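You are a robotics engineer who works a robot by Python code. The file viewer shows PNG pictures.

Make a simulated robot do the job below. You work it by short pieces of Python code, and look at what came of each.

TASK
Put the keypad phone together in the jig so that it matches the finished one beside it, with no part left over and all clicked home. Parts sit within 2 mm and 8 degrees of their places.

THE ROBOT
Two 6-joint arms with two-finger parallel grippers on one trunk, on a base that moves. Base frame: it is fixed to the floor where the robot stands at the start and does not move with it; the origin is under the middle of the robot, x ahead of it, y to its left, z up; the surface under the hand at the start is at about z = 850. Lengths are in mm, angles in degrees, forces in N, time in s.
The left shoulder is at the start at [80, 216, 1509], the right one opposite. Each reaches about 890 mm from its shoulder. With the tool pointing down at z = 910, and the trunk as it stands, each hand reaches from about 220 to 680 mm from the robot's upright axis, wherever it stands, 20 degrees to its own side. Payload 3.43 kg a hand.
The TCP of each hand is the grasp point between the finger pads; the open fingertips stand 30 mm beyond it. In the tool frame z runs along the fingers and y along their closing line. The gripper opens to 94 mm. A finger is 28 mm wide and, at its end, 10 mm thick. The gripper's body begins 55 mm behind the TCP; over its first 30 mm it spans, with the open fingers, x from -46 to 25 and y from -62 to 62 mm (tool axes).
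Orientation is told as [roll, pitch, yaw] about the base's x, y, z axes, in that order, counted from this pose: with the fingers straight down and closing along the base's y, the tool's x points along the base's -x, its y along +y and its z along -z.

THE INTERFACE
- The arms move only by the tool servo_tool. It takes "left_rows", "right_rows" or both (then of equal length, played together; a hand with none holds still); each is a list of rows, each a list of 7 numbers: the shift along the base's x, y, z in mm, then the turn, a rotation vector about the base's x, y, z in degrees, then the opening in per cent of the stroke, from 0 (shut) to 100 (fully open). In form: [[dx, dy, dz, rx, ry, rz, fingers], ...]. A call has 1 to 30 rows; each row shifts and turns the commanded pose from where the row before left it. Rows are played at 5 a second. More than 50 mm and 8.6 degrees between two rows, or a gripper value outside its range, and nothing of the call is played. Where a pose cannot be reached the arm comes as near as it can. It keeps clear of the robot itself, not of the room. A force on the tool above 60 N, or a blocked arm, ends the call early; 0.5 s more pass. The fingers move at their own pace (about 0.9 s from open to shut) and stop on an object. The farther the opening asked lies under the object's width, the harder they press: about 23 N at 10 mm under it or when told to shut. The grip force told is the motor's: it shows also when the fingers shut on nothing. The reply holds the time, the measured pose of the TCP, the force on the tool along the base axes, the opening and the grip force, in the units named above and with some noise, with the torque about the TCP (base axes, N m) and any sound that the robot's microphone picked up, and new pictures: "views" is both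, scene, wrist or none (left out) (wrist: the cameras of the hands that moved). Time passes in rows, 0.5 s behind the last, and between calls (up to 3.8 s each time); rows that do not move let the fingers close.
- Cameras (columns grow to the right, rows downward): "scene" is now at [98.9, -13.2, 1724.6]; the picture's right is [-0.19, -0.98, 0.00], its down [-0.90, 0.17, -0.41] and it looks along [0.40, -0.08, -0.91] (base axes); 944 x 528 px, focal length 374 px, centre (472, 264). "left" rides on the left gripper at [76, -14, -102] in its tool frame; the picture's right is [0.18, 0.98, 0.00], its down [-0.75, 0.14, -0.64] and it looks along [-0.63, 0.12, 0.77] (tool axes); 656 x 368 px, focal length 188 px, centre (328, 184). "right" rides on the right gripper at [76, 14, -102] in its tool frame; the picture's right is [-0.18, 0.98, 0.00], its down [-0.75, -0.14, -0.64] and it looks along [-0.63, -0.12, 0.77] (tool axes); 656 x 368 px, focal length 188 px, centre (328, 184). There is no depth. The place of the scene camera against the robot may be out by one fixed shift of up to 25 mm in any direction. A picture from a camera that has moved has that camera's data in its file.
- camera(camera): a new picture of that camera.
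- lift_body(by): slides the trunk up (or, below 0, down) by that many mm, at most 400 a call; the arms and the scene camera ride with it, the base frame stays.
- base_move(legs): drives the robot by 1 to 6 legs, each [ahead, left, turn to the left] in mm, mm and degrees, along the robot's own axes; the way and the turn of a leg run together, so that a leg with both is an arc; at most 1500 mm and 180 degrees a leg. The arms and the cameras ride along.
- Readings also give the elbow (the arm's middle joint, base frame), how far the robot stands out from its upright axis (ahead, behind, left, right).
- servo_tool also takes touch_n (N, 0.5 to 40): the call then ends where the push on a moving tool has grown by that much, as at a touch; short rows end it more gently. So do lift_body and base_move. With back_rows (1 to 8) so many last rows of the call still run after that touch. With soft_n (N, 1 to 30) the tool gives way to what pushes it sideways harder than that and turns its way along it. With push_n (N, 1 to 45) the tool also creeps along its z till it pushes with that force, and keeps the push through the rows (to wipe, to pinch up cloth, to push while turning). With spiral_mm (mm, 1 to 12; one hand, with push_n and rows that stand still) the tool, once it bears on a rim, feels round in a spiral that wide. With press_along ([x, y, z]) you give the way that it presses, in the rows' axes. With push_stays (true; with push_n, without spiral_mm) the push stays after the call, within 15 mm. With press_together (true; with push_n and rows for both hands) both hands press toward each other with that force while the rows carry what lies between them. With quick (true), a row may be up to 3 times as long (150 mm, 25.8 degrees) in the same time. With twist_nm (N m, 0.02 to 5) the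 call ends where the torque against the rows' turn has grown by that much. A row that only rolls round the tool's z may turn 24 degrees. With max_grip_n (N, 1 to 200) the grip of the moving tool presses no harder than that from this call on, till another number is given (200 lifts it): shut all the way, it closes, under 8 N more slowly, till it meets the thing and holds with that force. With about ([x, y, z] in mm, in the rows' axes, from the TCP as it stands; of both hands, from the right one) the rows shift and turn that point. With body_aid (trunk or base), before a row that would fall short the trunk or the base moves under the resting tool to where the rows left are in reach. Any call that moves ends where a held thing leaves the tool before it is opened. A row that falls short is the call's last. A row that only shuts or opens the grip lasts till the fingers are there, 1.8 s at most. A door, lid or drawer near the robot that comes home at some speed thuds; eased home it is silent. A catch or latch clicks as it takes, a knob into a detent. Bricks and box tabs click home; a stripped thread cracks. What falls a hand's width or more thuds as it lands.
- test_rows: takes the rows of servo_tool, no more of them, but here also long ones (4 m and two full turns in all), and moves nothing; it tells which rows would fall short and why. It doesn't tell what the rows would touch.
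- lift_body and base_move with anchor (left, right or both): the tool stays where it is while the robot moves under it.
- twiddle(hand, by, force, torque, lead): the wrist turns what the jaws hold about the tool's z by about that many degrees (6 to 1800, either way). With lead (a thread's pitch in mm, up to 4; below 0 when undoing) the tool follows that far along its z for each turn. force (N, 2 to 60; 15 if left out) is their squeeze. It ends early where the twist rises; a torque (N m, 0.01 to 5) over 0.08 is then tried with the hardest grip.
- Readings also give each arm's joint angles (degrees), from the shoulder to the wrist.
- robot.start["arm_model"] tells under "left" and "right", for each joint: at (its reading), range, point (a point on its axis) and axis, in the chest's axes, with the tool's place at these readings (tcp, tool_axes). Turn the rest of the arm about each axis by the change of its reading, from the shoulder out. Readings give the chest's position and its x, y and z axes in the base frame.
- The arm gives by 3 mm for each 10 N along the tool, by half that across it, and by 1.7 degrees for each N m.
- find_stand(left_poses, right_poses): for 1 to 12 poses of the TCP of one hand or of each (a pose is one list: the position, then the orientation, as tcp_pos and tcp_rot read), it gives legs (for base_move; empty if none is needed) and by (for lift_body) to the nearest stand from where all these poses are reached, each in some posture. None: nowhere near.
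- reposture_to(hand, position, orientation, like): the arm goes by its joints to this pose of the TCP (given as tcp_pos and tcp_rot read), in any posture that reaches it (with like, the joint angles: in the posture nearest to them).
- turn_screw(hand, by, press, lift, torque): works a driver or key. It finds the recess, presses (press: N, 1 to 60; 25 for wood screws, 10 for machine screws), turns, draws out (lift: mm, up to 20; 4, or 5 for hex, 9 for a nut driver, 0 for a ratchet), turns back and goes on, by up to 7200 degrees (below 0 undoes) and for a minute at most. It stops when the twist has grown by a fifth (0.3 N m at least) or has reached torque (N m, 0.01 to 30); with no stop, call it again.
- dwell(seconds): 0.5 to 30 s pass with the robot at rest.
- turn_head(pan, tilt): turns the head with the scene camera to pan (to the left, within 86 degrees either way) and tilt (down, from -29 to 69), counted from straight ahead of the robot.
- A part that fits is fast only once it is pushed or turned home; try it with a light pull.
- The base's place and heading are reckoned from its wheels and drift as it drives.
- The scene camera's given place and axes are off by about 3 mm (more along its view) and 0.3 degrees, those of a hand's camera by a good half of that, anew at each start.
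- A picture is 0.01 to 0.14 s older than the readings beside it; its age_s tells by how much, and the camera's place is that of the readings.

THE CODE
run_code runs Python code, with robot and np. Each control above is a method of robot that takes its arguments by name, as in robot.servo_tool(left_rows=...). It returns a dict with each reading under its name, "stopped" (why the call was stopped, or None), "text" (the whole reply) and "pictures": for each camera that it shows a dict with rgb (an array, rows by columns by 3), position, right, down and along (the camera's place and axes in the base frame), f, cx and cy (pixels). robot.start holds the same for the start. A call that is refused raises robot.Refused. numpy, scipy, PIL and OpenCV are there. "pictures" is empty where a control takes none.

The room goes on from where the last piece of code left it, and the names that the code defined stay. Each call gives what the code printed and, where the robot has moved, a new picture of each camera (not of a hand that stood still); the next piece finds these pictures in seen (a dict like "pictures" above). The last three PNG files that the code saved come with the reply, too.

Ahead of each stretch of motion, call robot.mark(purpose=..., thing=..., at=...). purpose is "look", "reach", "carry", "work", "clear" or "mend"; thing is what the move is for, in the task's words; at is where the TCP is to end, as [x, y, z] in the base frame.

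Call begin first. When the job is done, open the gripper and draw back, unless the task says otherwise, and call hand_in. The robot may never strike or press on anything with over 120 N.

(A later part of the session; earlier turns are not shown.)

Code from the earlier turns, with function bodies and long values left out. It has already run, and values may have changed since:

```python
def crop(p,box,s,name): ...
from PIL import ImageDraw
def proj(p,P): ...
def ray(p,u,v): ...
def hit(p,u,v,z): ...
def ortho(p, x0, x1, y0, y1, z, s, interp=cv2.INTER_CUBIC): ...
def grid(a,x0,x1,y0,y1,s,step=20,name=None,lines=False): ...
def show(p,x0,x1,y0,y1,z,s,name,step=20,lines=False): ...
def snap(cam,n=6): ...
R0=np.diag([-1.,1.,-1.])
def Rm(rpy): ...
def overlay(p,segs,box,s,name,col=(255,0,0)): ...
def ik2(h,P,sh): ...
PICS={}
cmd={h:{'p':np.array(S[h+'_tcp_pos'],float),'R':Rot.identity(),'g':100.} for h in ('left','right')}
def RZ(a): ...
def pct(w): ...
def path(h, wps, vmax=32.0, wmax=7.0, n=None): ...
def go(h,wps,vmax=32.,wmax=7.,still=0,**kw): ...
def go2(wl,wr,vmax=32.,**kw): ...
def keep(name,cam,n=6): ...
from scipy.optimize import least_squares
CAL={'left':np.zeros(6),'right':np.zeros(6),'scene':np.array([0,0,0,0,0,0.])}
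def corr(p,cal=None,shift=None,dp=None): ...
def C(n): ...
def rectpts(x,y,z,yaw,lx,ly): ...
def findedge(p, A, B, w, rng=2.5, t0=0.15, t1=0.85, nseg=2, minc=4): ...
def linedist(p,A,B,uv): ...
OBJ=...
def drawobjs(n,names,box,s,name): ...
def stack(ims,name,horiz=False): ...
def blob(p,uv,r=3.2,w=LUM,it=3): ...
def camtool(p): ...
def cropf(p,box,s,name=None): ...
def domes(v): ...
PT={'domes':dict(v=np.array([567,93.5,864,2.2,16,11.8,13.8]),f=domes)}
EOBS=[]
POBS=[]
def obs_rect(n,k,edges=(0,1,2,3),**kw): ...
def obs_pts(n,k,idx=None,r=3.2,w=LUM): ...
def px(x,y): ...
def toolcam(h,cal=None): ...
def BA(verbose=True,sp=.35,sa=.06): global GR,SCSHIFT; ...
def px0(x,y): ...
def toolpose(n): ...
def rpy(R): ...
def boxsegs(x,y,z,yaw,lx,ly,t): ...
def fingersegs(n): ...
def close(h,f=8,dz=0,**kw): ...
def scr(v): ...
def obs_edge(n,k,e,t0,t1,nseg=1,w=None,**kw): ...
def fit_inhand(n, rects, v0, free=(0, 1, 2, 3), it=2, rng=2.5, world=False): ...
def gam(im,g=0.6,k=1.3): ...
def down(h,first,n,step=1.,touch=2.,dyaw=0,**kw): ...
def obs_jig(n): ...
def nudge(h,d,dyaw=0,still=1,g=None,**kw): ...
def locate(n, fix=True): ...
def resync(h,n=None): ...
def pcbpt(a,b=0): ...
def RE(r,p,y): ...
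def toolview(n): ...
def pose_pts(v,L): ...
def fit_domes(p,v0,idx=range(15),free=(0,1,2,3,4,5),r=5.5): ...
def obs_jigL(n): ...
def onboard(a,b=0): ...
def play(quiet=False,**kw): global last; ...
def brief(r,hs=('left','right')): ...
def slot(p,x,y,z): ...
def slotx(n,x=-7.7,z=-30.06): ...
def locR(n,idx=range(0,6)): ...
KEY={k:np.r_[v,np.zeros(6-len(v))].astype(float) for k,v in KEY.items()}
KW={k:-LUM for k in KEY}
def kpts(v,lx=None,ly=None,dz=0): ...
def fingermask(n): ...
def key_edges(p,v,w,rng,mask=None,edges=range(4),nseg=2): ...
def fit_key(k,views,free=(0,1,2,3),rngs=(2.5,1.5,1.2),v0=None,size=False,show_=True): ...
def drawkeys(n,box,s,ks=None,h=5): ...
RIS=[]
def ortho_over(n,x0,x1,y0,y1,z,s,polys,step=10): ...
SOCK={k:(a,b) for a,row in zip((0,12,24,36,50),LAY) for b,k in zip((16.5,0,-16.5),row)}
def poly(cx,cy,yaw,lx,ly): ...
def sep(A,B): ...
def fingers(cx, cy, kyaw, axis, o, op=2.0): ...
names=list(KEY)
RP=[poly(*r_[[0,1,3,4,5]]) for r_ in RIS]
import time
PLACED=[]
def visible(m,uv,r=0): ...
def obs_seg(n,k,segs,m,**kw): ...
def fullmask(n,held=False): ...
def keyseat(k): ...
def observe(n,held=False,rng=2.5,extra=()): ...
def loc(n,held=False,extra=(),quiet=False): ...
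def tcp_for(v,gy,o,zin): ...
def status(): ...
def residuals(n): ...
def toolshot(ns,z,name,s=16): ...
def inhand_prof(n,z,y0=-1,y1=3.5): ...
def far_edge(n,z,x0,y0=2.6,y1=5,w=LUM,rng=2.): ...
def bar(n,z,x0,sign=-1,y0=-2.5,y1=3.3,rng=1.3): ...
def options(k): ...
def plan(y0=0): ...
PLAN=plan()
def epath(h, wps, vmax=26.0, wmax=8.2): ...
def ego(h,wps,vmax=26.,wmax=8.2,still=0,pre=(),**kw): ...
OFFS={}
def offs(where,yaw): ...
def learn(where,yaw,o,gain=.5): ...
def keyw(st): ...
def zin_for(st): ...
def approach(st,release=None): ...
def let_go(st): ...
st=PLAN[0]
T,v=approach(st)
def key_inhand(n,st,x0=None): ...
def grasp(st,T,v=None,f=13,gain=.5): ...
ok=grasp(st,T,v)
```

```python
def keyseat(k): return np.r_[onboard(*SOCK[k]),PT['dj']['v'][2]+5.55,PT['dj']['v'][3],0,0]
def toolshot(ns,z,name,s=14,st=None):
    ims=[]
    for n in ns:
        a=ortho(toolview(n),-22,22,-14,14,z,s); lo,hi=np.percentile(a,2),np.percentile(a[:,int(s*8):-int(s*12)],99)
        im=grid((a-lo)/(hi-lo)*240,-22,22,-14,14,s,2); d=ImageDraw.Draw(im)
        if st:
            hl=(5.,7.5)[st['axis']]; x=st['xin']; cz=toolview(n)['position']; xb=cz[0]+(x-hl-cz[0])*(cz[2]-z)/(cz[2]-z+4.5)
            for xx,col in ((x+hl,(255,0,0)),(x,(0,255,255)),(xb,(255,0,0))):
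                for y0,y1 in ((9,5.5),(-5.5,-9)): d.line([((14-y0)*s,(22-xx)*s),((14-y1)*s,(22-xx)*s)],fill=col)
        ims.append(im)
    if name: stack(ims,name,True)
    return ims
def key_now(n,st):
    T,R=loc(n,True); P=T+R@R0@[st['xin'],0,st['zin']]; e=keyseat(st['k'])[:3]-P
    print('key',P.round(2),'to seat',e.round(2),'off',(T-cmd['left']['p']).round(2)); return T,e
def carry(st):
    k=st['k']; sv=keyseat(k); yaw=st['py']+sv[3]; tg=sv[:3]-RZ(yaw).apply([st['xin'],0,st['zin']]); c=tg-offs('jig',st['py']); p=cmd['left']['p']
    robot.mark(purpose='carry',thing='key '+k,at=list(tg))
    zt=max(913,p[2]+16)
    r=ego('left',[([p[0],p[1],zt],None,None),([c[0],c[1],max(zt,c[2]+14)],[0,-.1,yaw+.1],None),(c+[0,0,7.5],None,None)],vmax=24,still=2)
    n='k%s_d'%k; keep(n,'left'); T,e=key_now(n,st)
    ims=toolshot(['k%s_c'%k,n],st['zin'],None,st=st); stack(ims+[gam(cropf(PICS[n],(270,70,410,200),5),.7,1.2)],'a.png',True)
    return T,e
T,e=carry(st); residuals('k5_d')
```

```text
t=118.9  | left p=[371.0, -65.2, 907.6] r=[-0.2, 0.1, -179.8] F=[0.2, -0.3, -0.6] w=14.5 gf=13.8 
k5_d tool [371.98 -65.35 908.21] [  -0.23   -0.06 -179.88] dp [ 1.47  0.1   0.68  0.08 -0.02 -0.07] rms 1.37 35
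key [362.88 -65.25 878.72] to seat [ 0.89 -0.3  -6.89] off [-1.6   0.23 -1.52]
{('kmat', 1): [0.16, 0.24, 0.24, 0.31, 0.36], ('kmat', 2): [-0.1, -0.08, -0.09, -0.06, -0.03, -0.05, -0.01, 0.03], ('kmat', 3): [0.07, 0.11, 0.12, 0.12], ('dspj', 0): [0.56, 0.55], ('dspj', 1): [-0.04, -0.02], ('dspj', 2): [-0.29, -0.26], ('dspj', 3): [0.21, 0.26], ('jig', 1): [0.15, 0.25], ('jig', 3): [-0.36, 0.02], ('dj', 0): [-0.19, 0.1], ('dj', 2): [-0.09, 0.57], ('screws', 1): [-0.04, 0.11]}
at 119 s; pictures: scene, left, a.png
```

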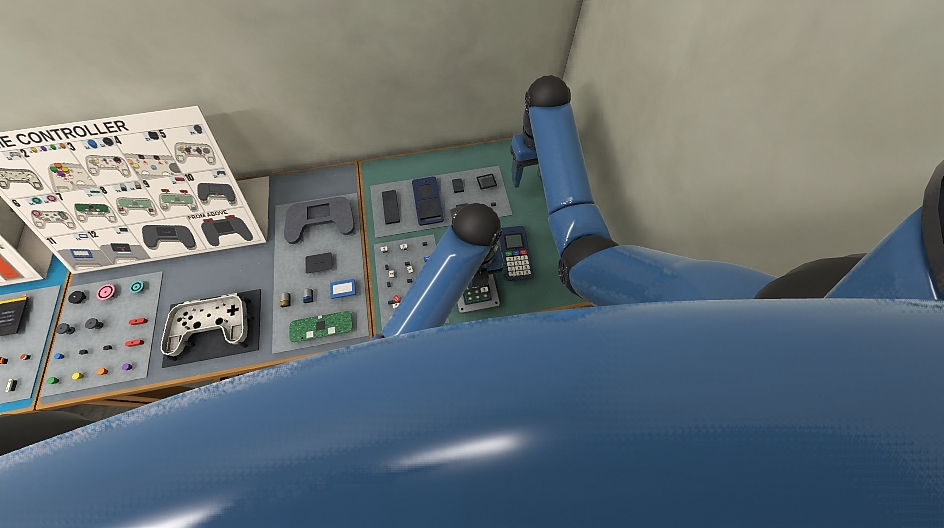

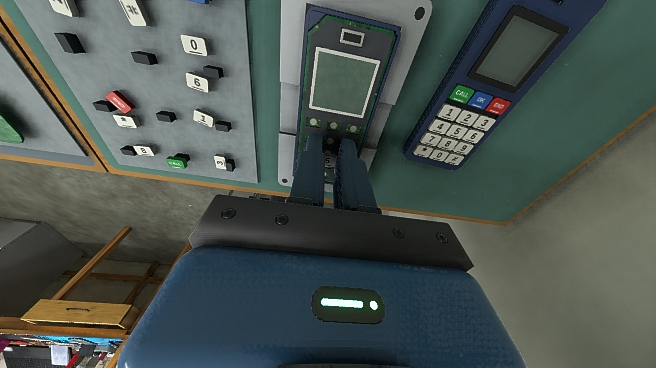

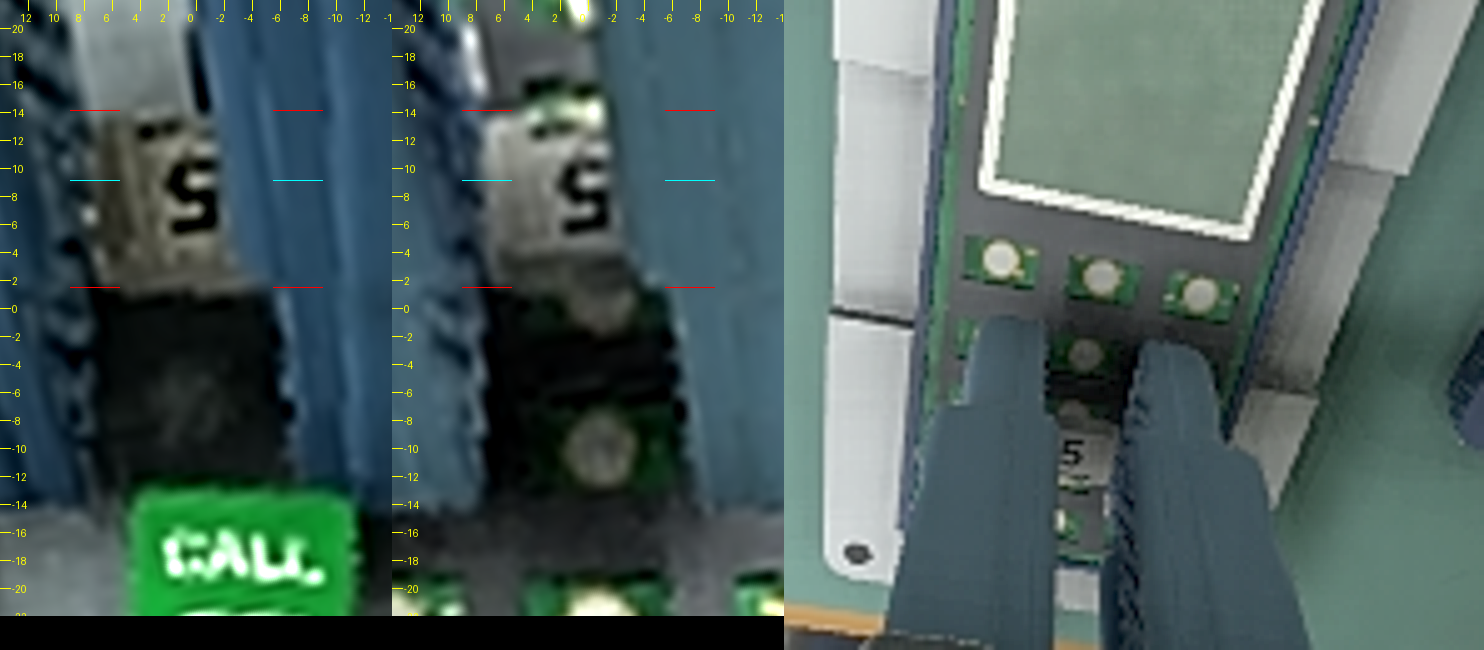

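```python
def BA2(pics=None,sp=.9,sa=.06):
    # landmarks near the jig only, left camera; the camera's place in the hand stays as it is
    names_=sorted({o[0] for o in EOBS+POBS if o[1] in ('jig','kmat','dspj','dj','screws') and PICS[o[0]]['cam']=='left' and not(o[0] in SKIP)})
    ok=['jig','kmat','dspj']; pk=['dj','screws']
    blocks=[CAL['left'][3:]]+[PICS[n].get('dp',np.zeros(6)) for n in names_]+[OBJ[k]['v'] for k in ok]+[PT[k]['v'] for k in pk]
    cut=np.cumsum([len(b) for b in blocks])[:-1]; x0=np.concatenate(blocks); N=len(names_); b0=[b.copy() for b in blocks]
    eg={};pg={}
    for n,k,e,uv in EOBS:
        if n in names_ and k in ok: eg.setdefault((n,k,e),[]).append(uv)
    for n,k,i,uv in POBS:
        if n in names_ and k in pk: pg.setdefault((n,k),[]).append((i,uv))
    def res(x):
        b=np.split(x,cut); cal=np.r_[CAL['left'][:3],b[0]]; cam={n:corr(PICS[n],cal,None,d) for n,d in zip(names_,b[1:])}
        RP_={k:rectpts(*v) for k,v in zip(ok,b[1+N:])}; PP={k:PT[k]['f'](v) for k,v in zip(pk,b[4+N:])}
        r=[linedist(cam[n],RP_[k][e],RP_[k][(e+1)%4],np.array(uv))/.2 for (n,k,e),uv in eg.items()]
        r+=[(proj(cam[n],PP[k][[i for i,_ in l]])-np.array([u for _,u in l])).ravel()/(.12 if k=='dj' else .2) for (n,k),l in pg.items()]
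        r+=[d/([sp]*3+[sa]*3) for d in b[1:1+N]]+[(b[0]-b0[0])/.1]+[(v-v0)/.5 for v,v0 in zip(b[1+N:],b0[1+N:])]+[(b[-2][4:]-[16.53,11.99,14.03])/.02,(b[-2][:3]-b0[-2][:3])/.03]
        return np.concatenate(r)
    s=least_squares(res,x0,loss='soft_l1',max_nfev=15); b=np.split(s.x,cut); CAL['left'][3:]=b[0]
    for n,d in zip(names_,b[1:]): PICS[n]['dp']=d
    for k,v in zip(ok,b[1+N:]): OBJ[k]['v']=v
    for k,v in zip(pk,b[4+N:]): PT[k]['v']=v
    status()
SKIP={'k9c','k9f','k5_c','l10','k9e'}
t0=time.time(); BA2(); print(time.time()-t0)
st['xin']=8.85
T,e=key_now('k5_d',st); residuals('k5_d'); residuals('k9d')
```

```text
kmat [409.18  74.21 850.65  -0.05 215.65 141.85]
jig [392.93 -65.3  862.24   0.   157.84  88.08]
dspj [419.91 -65.36 869.16   0.01  33.93  38.01]
[339.76 -65.63 866.29   0.29  16.54  12.02  14.04] [393.   -65.35 862.28  -0.04 143.89  74.1 ] [-0.56  0.55 -2.24 -0.06 -0.19  0.19]
4.867900848388672
k5_d tool [371.87 -65.4  908.02] [  -0.22   -0.08 -179.84] dp [ 1.37  0.13  0.46  0.07  0.   -0.02] rms 1.06 35
key [362.97 -65.31 878.54] to seat [ 0.79 -0.2  -6.7 ] off [-1.72  0.17 -1.71]
{('kmat', 1): [0.08, 0.16, 0.14, 0.2, 0.25], ('kmat', 2): [-0.02, -0.02, -0.03, -0.02, 0.01, -0.02, 0.02, 0.04], ('kmat', 3): [0.08, 0.08, 0.08, 0.06], ('dspj', 0): [0.29, 0.29], ('dspj', 1): [-0.1, -0.07], ('dspj', 2): [-0.22, -0.19], ('dspj', 3): [0.21, 0.25], ('jig', 1): [-0.01, 0.15], ('jig', 3): [-0.44, -0.14], ('dj', 0): [-0.24, 0.01], ('dj', 2): [-0.06, 0.45], ('screws', 1): [0.02, 0.12]}
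{('kmat', 1): [-0.03, -0.05, -0.1, -0.15], ('kmat', 2): [-0.05, -0.01, 0.03, -0.09, -0.06, 0.0, 0.0, 0.01], ('kmat', 3): [-0.01, -0.01, -0.02, 0.02, 0.04], ('jig', 1): [-0.04], ('jig', 3): [0.18, 0.15], ('dj', 9): [-0.04, -0.11], ('dj', 12): [-0.06, -0.17], ('dj', 13): [-0.09, -0.13], ('screws', 2): [0.05, 0.23], ('screws', 3): [-0.06, 0.32]}
at 119 s; pictures: none, as the robot has not moved
```

```python
def heard(r): return 'snap' in r['text'] or 'click' in r['text']
def lower(st,e,gain=.6,touch=3.):
    g=cmd['left']['g']; zc=-e[2]-(1.6 if not st['drop'] else 2.)   # free way left
    rows=[[e[0]*gain,e[1]*gain,-zc*.3,0,0,0,g],[0,0,-zc*.25,0,0,0,g]]+[[0,0,-.6,0,0,0,g]]*int((zc*.45+6.5)/.6)
    r=play(left_rows=rows,touch_n=touch); n='k%s_e'%st['k']; keep(n,'left'); T,e=key_now(n,st)
    o=T-cmd['left']['p']; o[2]=offs('jig',st['py'])[2]; learn('jig',st['py'],o,.6)
    return r,T,e
def push(st,f=9):
    g=cmd['left']['g']; robot.mark(purpose='work',thing='key '+st['k'],at=list(cmd['left']['p']))
    r=play(left_rows=[[0,0,-.9,0,0,0,g]]*7,touch_n=f)
    if heard(r): PLACED.append(st['k'])
    return r
r,T,e=lower(st,e,.7)
if heard(r): PLACED.append(st['k'])
elif e[2]>-.8: r=push(st)
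print(PLACED)
```

```text
t=122.0 stopped in row 13 (left hand): the force on the tool changed by as muc | left p=[373.1, -66.4, 901.7] r=[-0.2, 0.0, -179.8] F=[-0.4, -0.1, 0.8] w=14.5 gf=13.3 
k5_e tool [372.67 -66.02 901.11] [  -0.18    0.13 -179.74] dp [ 0.47  0.01 -0.47 -0.05 -0.16 -0.02] rms 1.57 36
key [363.89 -65.97 871.6 ] to seat [-0.12  0.46  0.24] off [-1.47 -0.31 -0.59]
t=124.3 stopped in row 7 (left hand): the force on the tool changed by as much | left p=[372.7, -67.4, 900.1] r=[-0.2, 0.0, -179.8] F=[-0.8, 0.3, 1.6] w=14.5 gf=13.4 HEARD: SNAP
['9', '5']
at 124 s; pictures: scene, left
```

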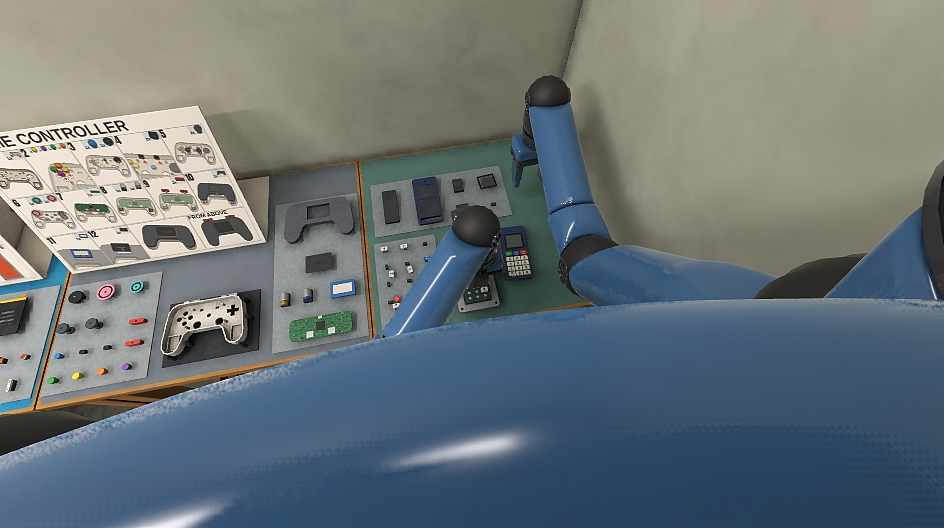

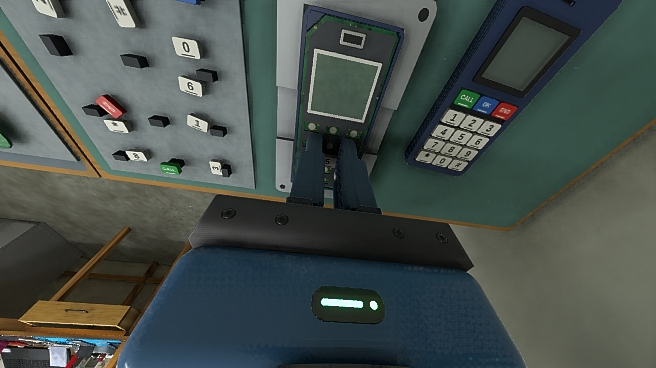

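```python
r=let_go(st)
fit_key('4',['k9a','k9b'],free=(0,1,3),rngs=(2,1.3)); KEY['7']=fit_key('7',['k9a','r16','r4'],free=(0,1,3),rngs=(2,1.3)); KEY['OK']=fit_key('OK',['k9a','k9b'],free=(0,1,3),rngs=(2,1.3))
st=PLAN[1]; st['gy']=-95; T,v=approach(st)
```

```text
t=125.3  | left p=[373.0, -67.6, 899.9] r=[-0.2, 0.0, -179.8] F=[-0.4, 0.8, 0.4] w=18.8 gf=0.1 
4 [492.94 120.12 865.5   -0.18   0.     0.  ] [] n 10 med 0.07
7 [491.54  75.39 865.5    2.77   0.     0.  ] [] n 20 med 0.12
OK [450.39  28.07 865.5  177.72   0.     0.  ] [] n 14 med 0.09
t=128.6  | left p=[492.2, 125.1, 905.8] r=[-0.2, -0.2, -95.1] F=[1.0, -0.6, -0.2] w=18.9 gf=0.0 
k4_a tool [493.55 125.61 905.5 ] [ -0.2   -0.35 -94.97] dp [ 0.24  1.43 -0.72  0.02 -0.01 -0.  ] rms 0.4 14
off [-0.74 -0.11 -1.64]
4 [493.16 120.41 865.5   -0.42   0.     0.  ] [] n 6 med 0.01
   was [493.04 119.6  865.5   -7.01   0.     0.  ]
at 129 s; pictures: scene, left, a.png
```

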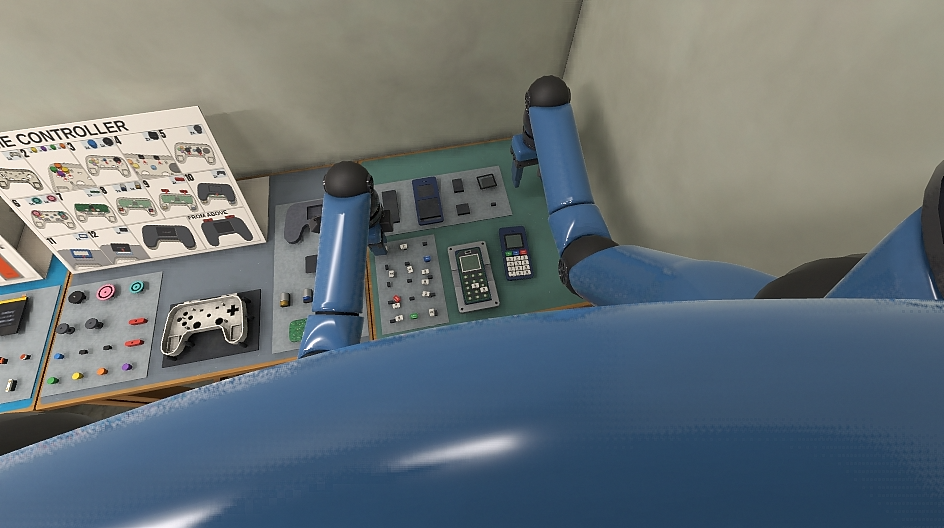

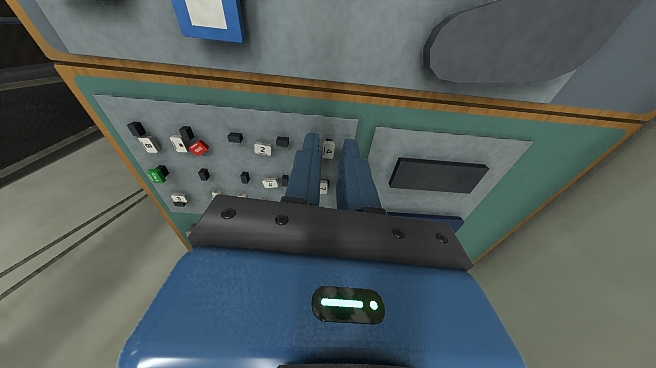

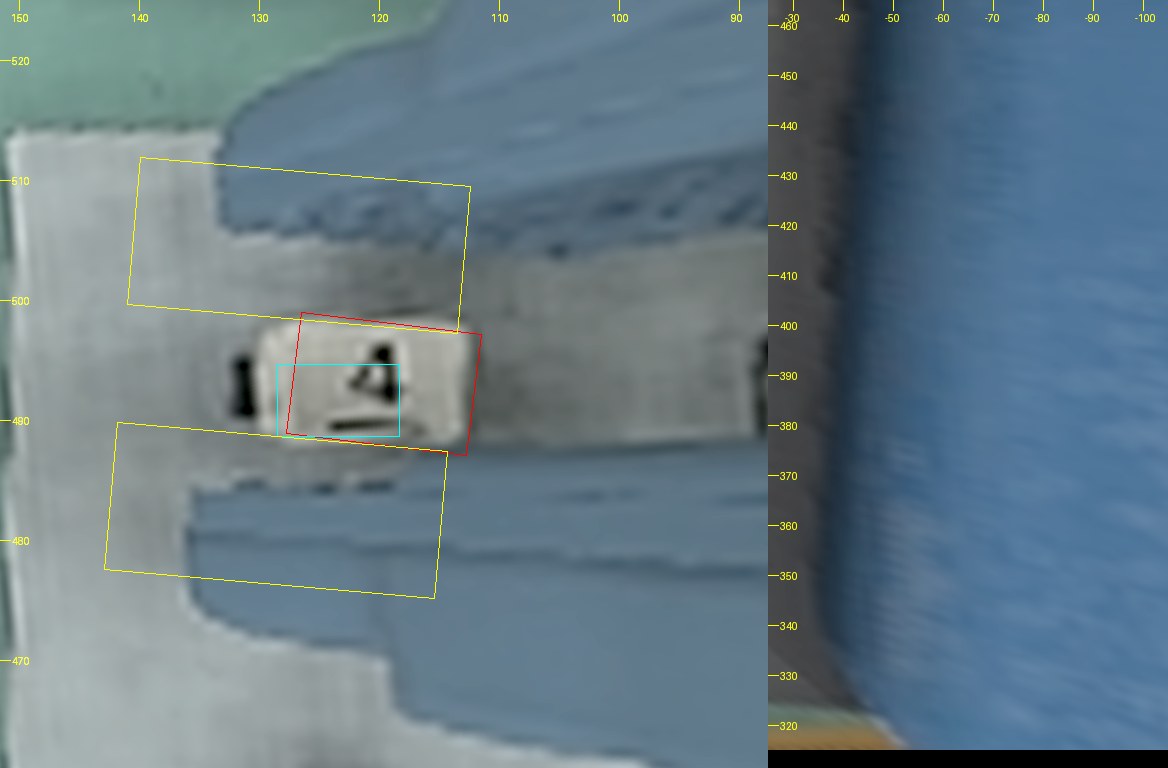

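```python
def grasp(st,T,v=None,f=13,gain=.5):
    k=st['k']
    if v is not None and np.abs(v[:2]-KEY[k][:2]).max()<1: KEY[k][:2]=(KEY[k][:2]+2*v[:2])/3
    tg=tcp_for(KEY[k],st['gy'],st['o'],zin_for(st)); o0=offs('mat',st['gy']); o=o0*(1-gain)+gain*(T-cmd['left']['p']); c=tg-o
    r=ego('left',[(c+[0,0,7],[0,-.1,st['gy']+.1],keyw(st)+4),(c,None,None)],vmax=3.2,wmax=2.5,still=2,touch_n=4)
    n='k%s_b'%k; keep(n,'left'); T,R=loc(n); print('want',tg.round(2),'off',(T-cmd['left']['p']).round(2))
    if r['stopped']: print('STOPPED'); return False
    learn('mat',st['gy'],T-cmd['left']['p'])
    dz=tg[2]-T[2]
    r=close('left',f,dz*.8 if abs(dz)>.45 else 0)
    n2='k%s_c'%k; keep(n2,'left'); T,R=loc(n2,True); q=(R@R0).T@(KEY[k][:3]-T); st['zin']=float(q[2]); st['xin']=float(q[0])
    xe=key_inhand(n2,st); print('in hand by world',q.round(2),'by edge',round(xe,2),'w',r['left_gripper_width'])
    if abs(xe-q[0])<.6: st['xin']=float(xe+q[0])/2
    toolshot([n,n2],st['zin'],'b.png',st=st)
    return abs(r['left_gripper_width']-(keyw(st)-.5))<.7
KEY['4']=np.array([493.1,120.3,865.5,-.3,0,0]); st['gy']=-90.3
ok=grasp(st,T,v); print(ok,st)
if ok: T,e=carry(st)
```

```text
t=130.4  | left p=[491.7, 126.5, 894.5] r=[-0.2, -0.2, -90.5] F=[0.2, -0.7, 0.3] w=13.9 gf=0.0 
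k4_b tool [493.1  127.11 894.56] [ -0.26  -0.19 -90.54] dp [ 0.09  0.67 -0.32 -0.01 -0.   -0.01] rms 0.41 15
want [493.18 127.37 895.2 ] off [-0.77  0.1  -1.42]
t=131.7  | left p=[491.3, 126.7, 894.5] r=[-0.2, -0.2, -90.5] F=[0.3, 0.3, -0.3] w=9.2 gf=12.6 
k4_c tool [492.67 127.29 894.51] [ -0.3   -0.18 -90.53] dp [ 0.11  0.63 -0.35 -0.01 -0.   -0.01] rms 0.37 14
in hand by world [  6.82   0.69 -29.03] by edge 7.41 w 9.2
True {'k': '4', 'gy': -90.3, 'py': -90, 'o': -7.0, 'axis': 1, 'dy': 0, 'clr': 9.0, 'drop': False, 'zin': -29.027996662439577, 'xin': 7.114425476832844}
t=134.8  | left p=[362.1, -42.2, 908.2] r=[0.1, 0.1, -89.8] F=[1.1, 0.2, -0.2] w=9.2 gf=12.3 
k4_d tool [363.31 -42.21 907.95] [  0.07   0.03 -89.65] dp [ 0.62  0.34 -2.02  0.01  0.01  0.05] rms 0.74 31
key [363.39 -49.31 878.92] to seat [ 0.29  0.3  -7.08] off [-1.04  0.16 -1.09]
at 135 s; pictures: scene, left, b.png, a.png
```

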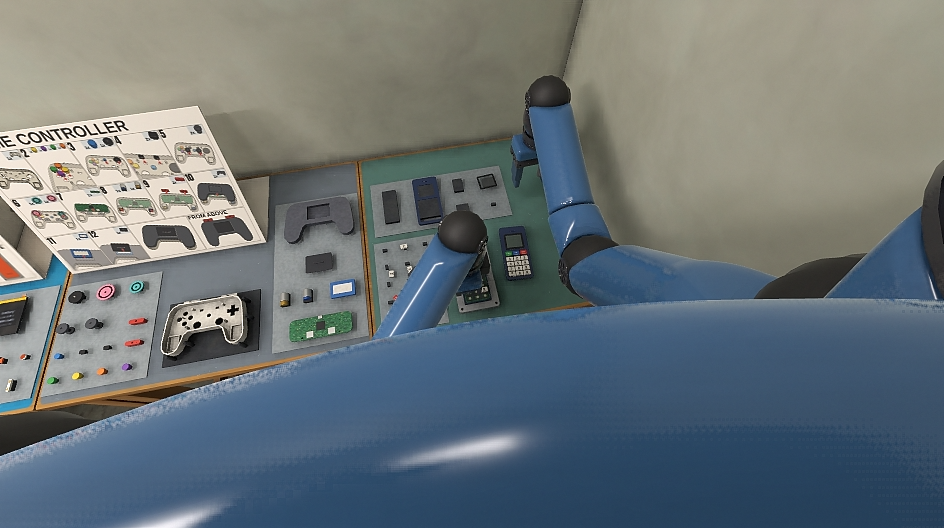

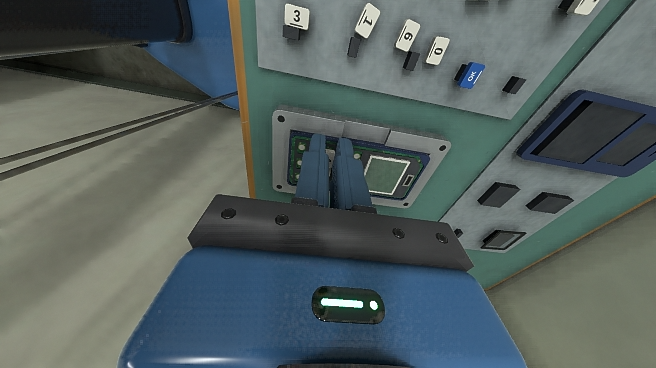

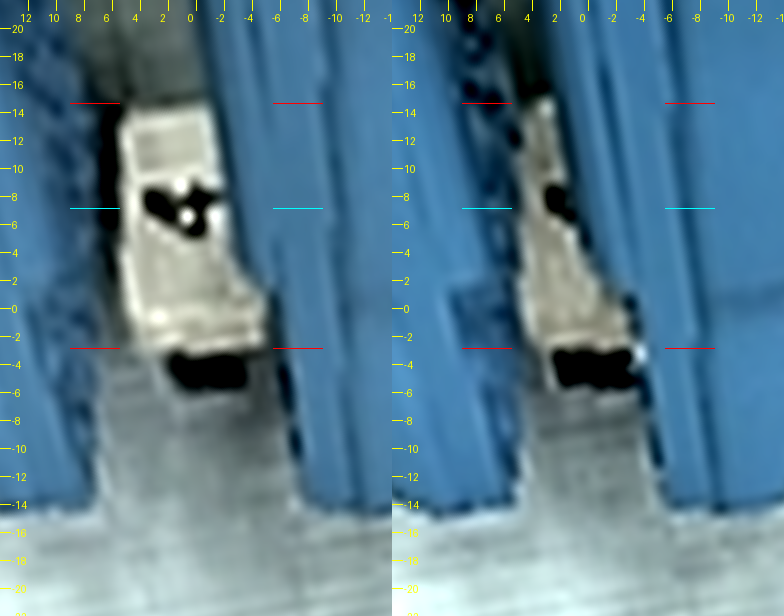

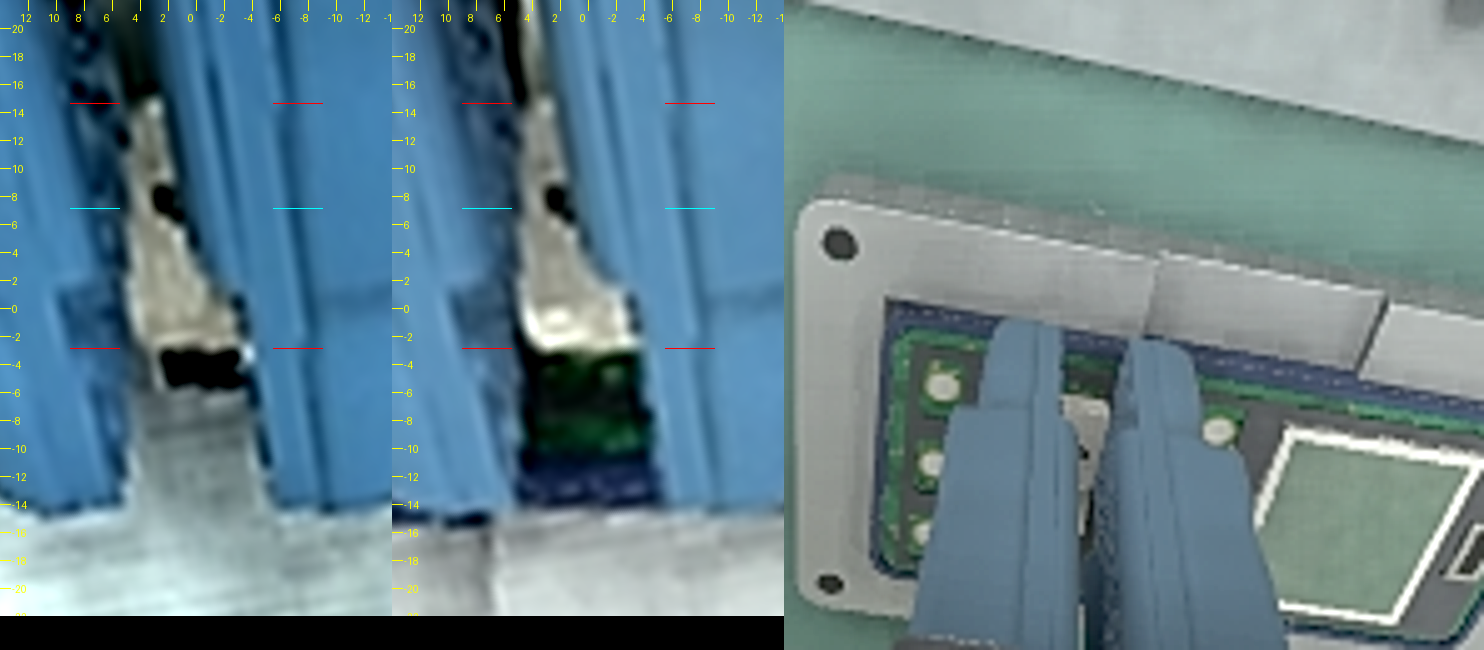

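```python
def seat(st,e,gain=.5):
    r,T,e=lower(st,e,gain)
    if heard(r): PLACED.append(st['k']); return True
    if e[2]<-.8:
        g=cmd['left']['g']; d=e[:2]*1.15
        r=play(left_rows=[[d[0]/2,d[1]/2,.2,0,0,0,g],[d[0]/2,d[1]/2,0,0,0,0,g],[0,0,0,0,0,0,g],[0,0,0,0,0,0,g]]+[[0,0,-.6,0,0,0,g]]*7,touch_n=3)
        n='k%s_f'%st['k']; keep(n,'left'); T,e=key_now(n,st)
        if heard(r): PLACED.append(st['k']); return True
        if e[2]<-.8: return False
    return heard(push(st))
ok=seat(st,e); print(ok,PLACED)
if ok:
    r=let_go(st); st=PLAN[2]; T,v=approach(st)
```

```text
t=137.7 stopped in row 12 (left hand): the force on the tool changed by as muc | left p=[362.6, -43.0, 901.2] r=[0.1, 0.1, -89.8] F=[-0.5, -0.9, 2.3] w=9.2 gf=12.6 
k4_e tool [363.54 -42.18 900.92] [ -0.02   0.05 -89.68] dp [-0.06  1.35  0.69 -0.04  0.05  0.09] rms 0.98 31
key [363.57 -49.27 871.88] to seat [ 0.11  0.26 -0.05] off [-0.96  0.04 -0.28]
t=139.4 stopped in row 6 (left hand): the force on the tool changed by as much | left p=[362.9, -43.1, 900.9] r=[0.1, 0.1, -89.8] F=[0.5, 1.4, 1.7] w=9.2 gf=12.2 HEARD: SNAP
True ['9', '5', '4']
t=140.5  | left p=[363.0, -42.4, 899.9] r=[0.1, 0.1, -89.8] F=[0.1, -0.2, 0.3] w=13.3 gf=0.1 
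t=142.6  | left p=[328.6, 47.4, 899.6] r=[-0.1, 0.0, -90.2] F=[0.4, 0.1, 0.1] w=24.4 gf=0.1 
k3_a tool [328.35  48.29 899.52] [ -0.01   0.02 -90.15] dp [ 0.58  1.09  0.45 -0.04  0.    0.02] rms 1.16 21
off [-0.54  0.46 -0.26]
3 [327.99  36.57 857.4   90.92   0.     0.  ] [] n 8 med 0.03
   was [328.1   36.3  857.4   89.57   0.     0.  ]
at 143 s; pictures: scene, left, a.png
```

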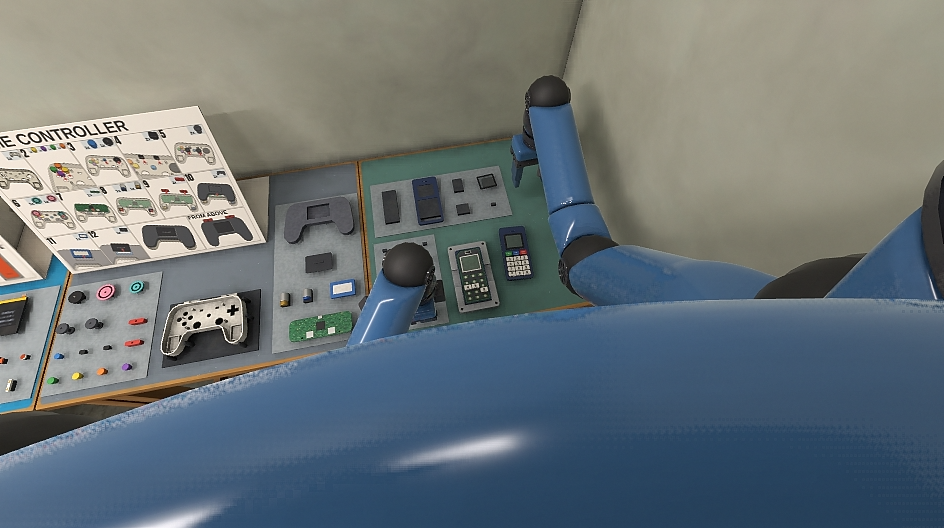

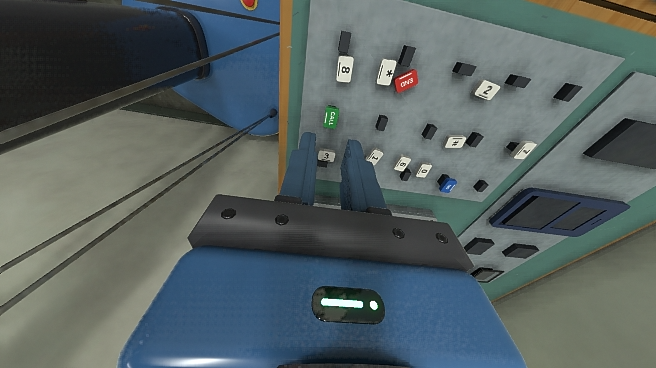

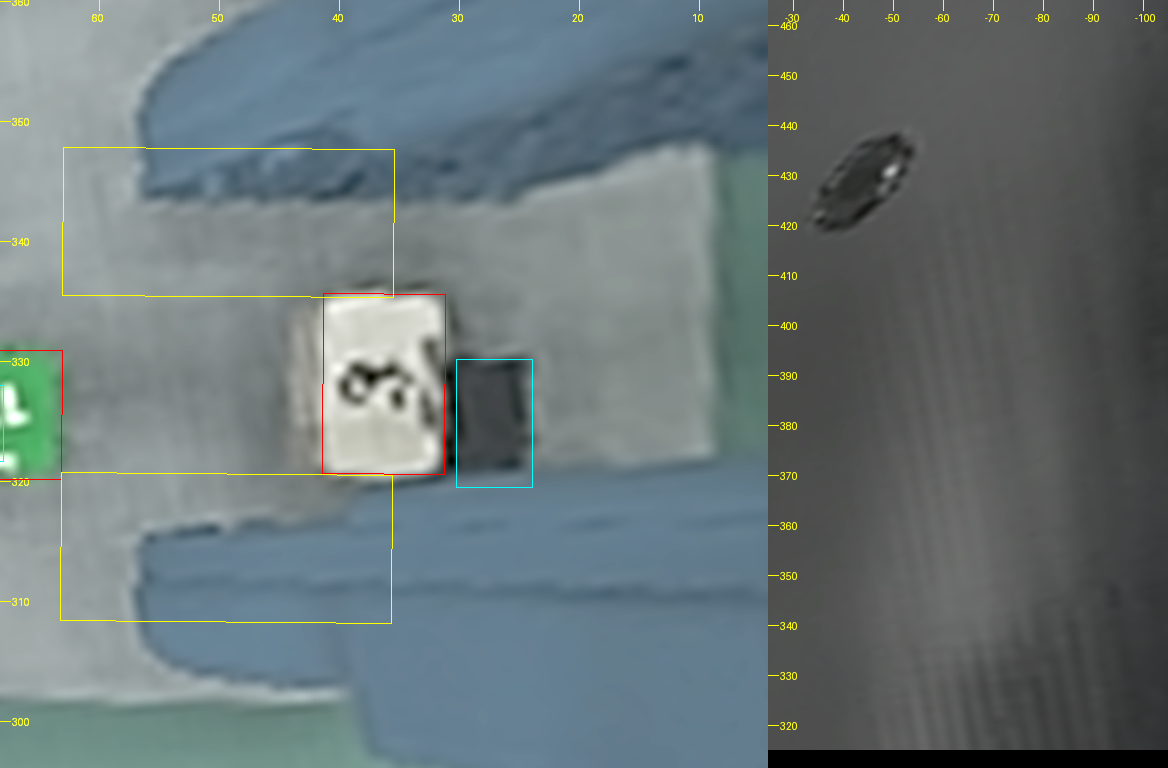

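```python
st['o']=-11.2; st['gy']=-89.7
ok=grasp(st,T,v); print(ok,st)
if ok: T,e=carry(st)
```

```text
t=144.4  | left p=[327.6, 46.9, 886.4] r=[-0.1, 0.0, -89.7] F=[-0.3, -0.1, 0.2] w=19.4 gf=0.0 
k3_b tool [328.12  47.46 886.58] [ -0.05   0.06 -89.62] dp [ 0.4   1.06 -2.03 -0.04  0.04 -0.01] rms 0.82 21
want [327.97  47.68 887.1 ] off [-0.48  0.25 -0.99]
t=145.7  | left p=[325.3, 47.7, 887.6] r=[-0.1, 0.0, -89.7] F=[-0.6, 0.4, 0.1] w=14.4 gf=11.0 
k3_c tool [327.41  47.56 887.28] [ -0.09   0.01 -89.58] dp [-0.08  1.64 -0.98 -0.01  0.07 -0.04] rms 0.84 21
in hand by world [ 11.09   0.58 -29.87] by edge 9.72 w 14.4
True {'k': '3', 'gy': -89.7, 'py': -180, 'o': -11.2, 'axis': 0, 'dy': 0, 'clr': 2.7, 'drop': False, 'zin': -29.873563454683406, 'xin': 11.091590214013173}
t=149.3  | left p=[386.3, -80.7, 909.2] r=[-0.1, 0.3, -179.5] F=[-0.3, 0.1, 0.9] w=14.4 gf=11.6 
k3_d tool [386.7  -82.02 909.12] [  -0.15    0.28 -179.48] dp [ 1.27  0.5  -0.27  0.01 -0.04 -0.04] rms 0.6 37
key [375.75 -82.05 879.19] to seat [ 0.1   0.1  -7.36] off [-1.42 -0.29 -0.99]
at 149 s; pictures: scene, left, b.png, a.png
```

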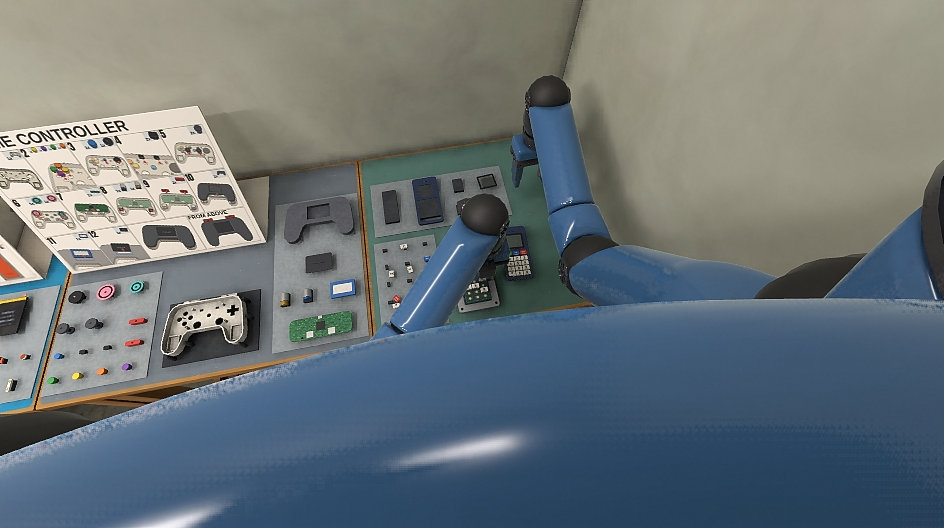

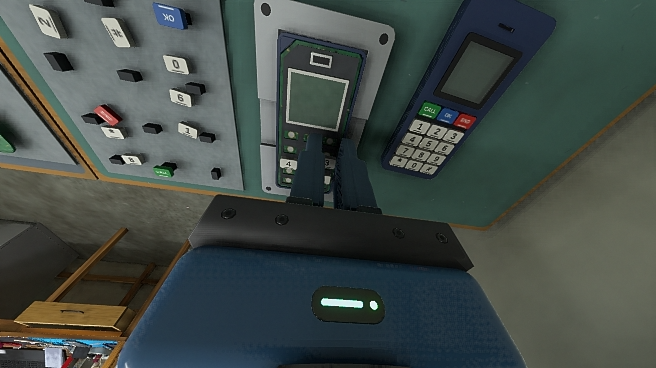

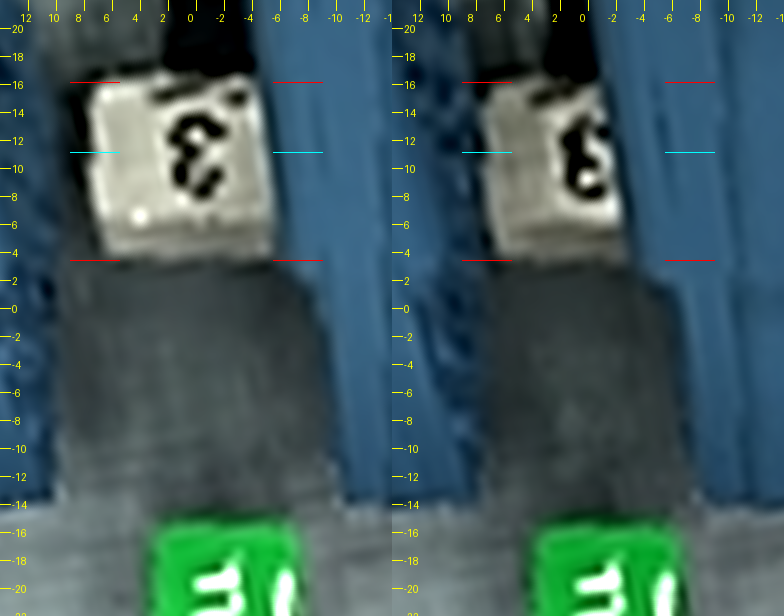

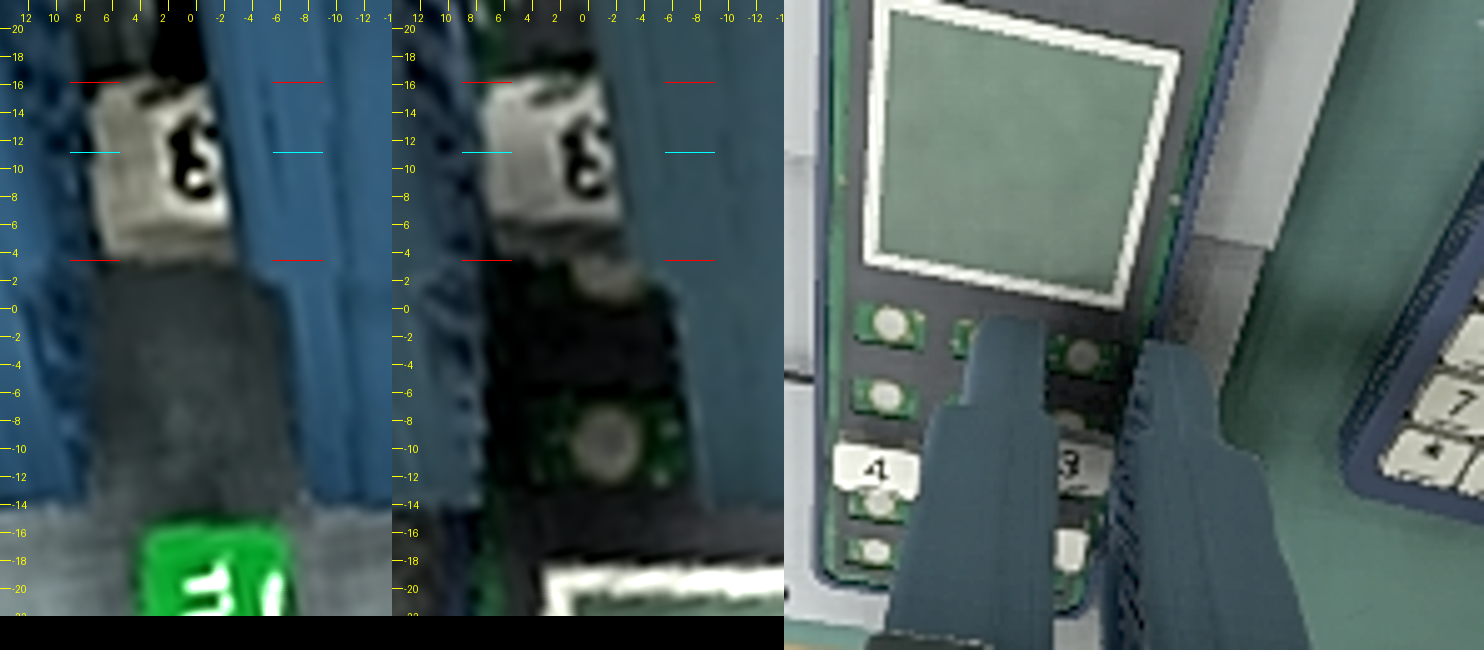

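```python
ok=seat(st,e); print(ok,PLACED)
if ok:
    r=let_go(st); st=PLAN[3]; st['o']=8; st['gy']=KEY['OK'][3]-360; T,v=approach(st)
```

```text
t=152.2 stopped in row 12 (left hand): the force on the tool changed by as muc | left p=[386.8, -81.8, 901.1] r=[-0.2, 0.0, -179.8] F=[-0.1, 0.2, 1.3] w=14.4 gf=11.7 
k3_e tool [387.5  -82.29 901.97] [  -0.19   -0.09 -179.78] dp [ 1.12 -1.54 -0.11  0.13 -0.01 -0.02] rms 0.64 32
key [376.36 -82.24 872.11] to seat [-0.52  0.28 -0.28] off [-0.66 -0.61  0.87]
t=154.1 stopped in row 7 (left hand): the force on the tool changed by as much | left p=[386.5, -82.5, 900.5] r=[-0.2, 0.0, -179.8] F=[-0.3, 0.6, 2.6] w=14.4 gf=11.0 HEARD: SNAP
True ['9', '5', '4', '3']
t=154.8  | left p=[386.7, -82.5, 900.2] r=[-0.2, 0.0, -179.8] F=[0.4, 0.2, 0.0] w=18.2 gf=0.1 
t=157.1  | left p=[442.0, 29.9, 908.2] r=[0.0, -0.3, 177.5] F=[0.5, -0.2, -0.1] w=24.2 gf=0.1 
kOK_a tool [442.85  28.84 908.28] [ -0.01  -0.25 177.57] dp [ 0.72  0.45 -0.84  0.03 -0.02 -0.18] rms 0.61 30
off [-0.41  0.02  0.18]
OK [451.34  28.05 865.5  178.68   0.     0.  ] [] n 6 med 0.0
   was [450.39  28.07 865.5  177.72   0.     0.  ]
at 157 s; pictures: scene, left, a.png
```

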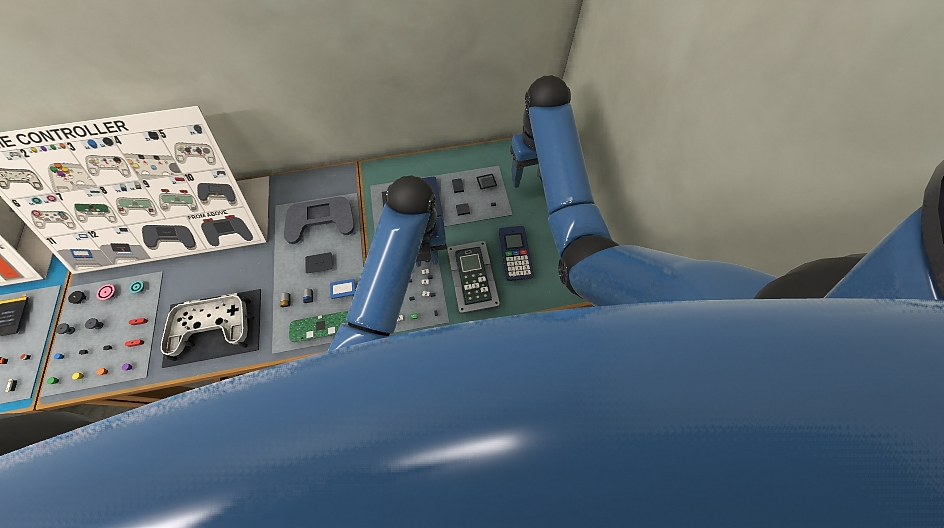

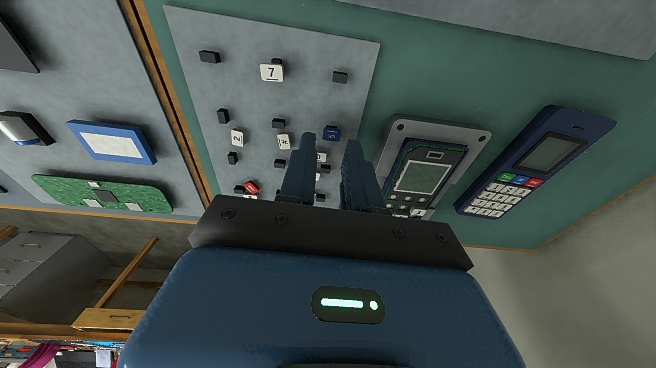

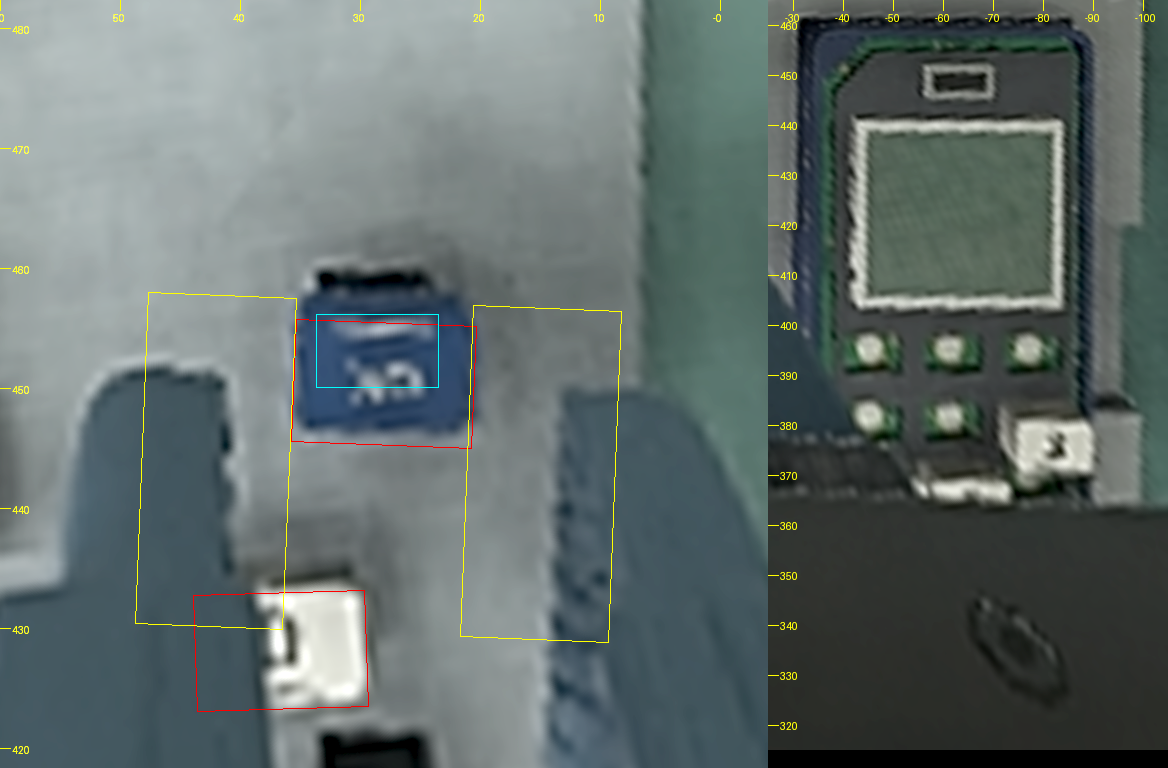

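```python
KEY['OK'][:4]=[451.3,28.05,865.5,178.4]; st['gy']=-181.6
ok=grasp(st,T,v); print(ok,st)
if ok: T,e=carry(st)
```

```text
t=158.9  | left p=[443.8, 27.9, 894.9] r=[-0.1, -0.3, 178.0] F=[0.7, -0.3, 0.3] w=19.4 gf=0.1 
kOK_b tool [444.05  28.57 895.86] [ -0.03  -0.33 178.06] dp [ 1.78 -0.1   1.22  0.   -0.01 -0.08] rms 0.58 28
want [443.33  28.27 895.2 ] off [0.08 0.09 0.3 ]
t=160.5  | left p=[441.7, 28.6, 895.4] r=[0.0, 0.0, 178.4] F=[-0.3, 0.0, -0.2] w=14.4 gf=14.0 
kOK_c tool [443.35  28.74 895.37] [  0.03  -0.03 178.46] dp [ 1.66  0.52 -0.48  0.03 -0.03 -0.1 ] rms 0.69 28
in hand by world [ -8.01   0.46 -29.87] by edge -8.2 w 14.4
True {'k': 'OK', 'gy': -181.6, 'py': 0, 'o': 8, 'axis': 0, 'dy': 0, 'clr': 9.0, 'drop': False, 'zin': -29.86828562450612, 'xin': -8.10341872919069}
t=166.2  | left p=[397.4, -64.7, 911.4] r=[-0.1, -0.1, 0.0] F=[-0.3, 0.4, -0.8] w=14.4 gf=14.1 
kOK_d tool [397.38 -64.83 910.73] [ 0.18 -0.04  0.02] dp [-0.19 -0.97 -1.08  0.07 -0.09 -0.06] rms 1.89 48
key [389.3  -64.73 880.85] to seat [ 0.46 -0.65 -9.02] off [-1.23  0.56  0.62]
at 166 s; pictures: scene, left, b.png, a.png
```

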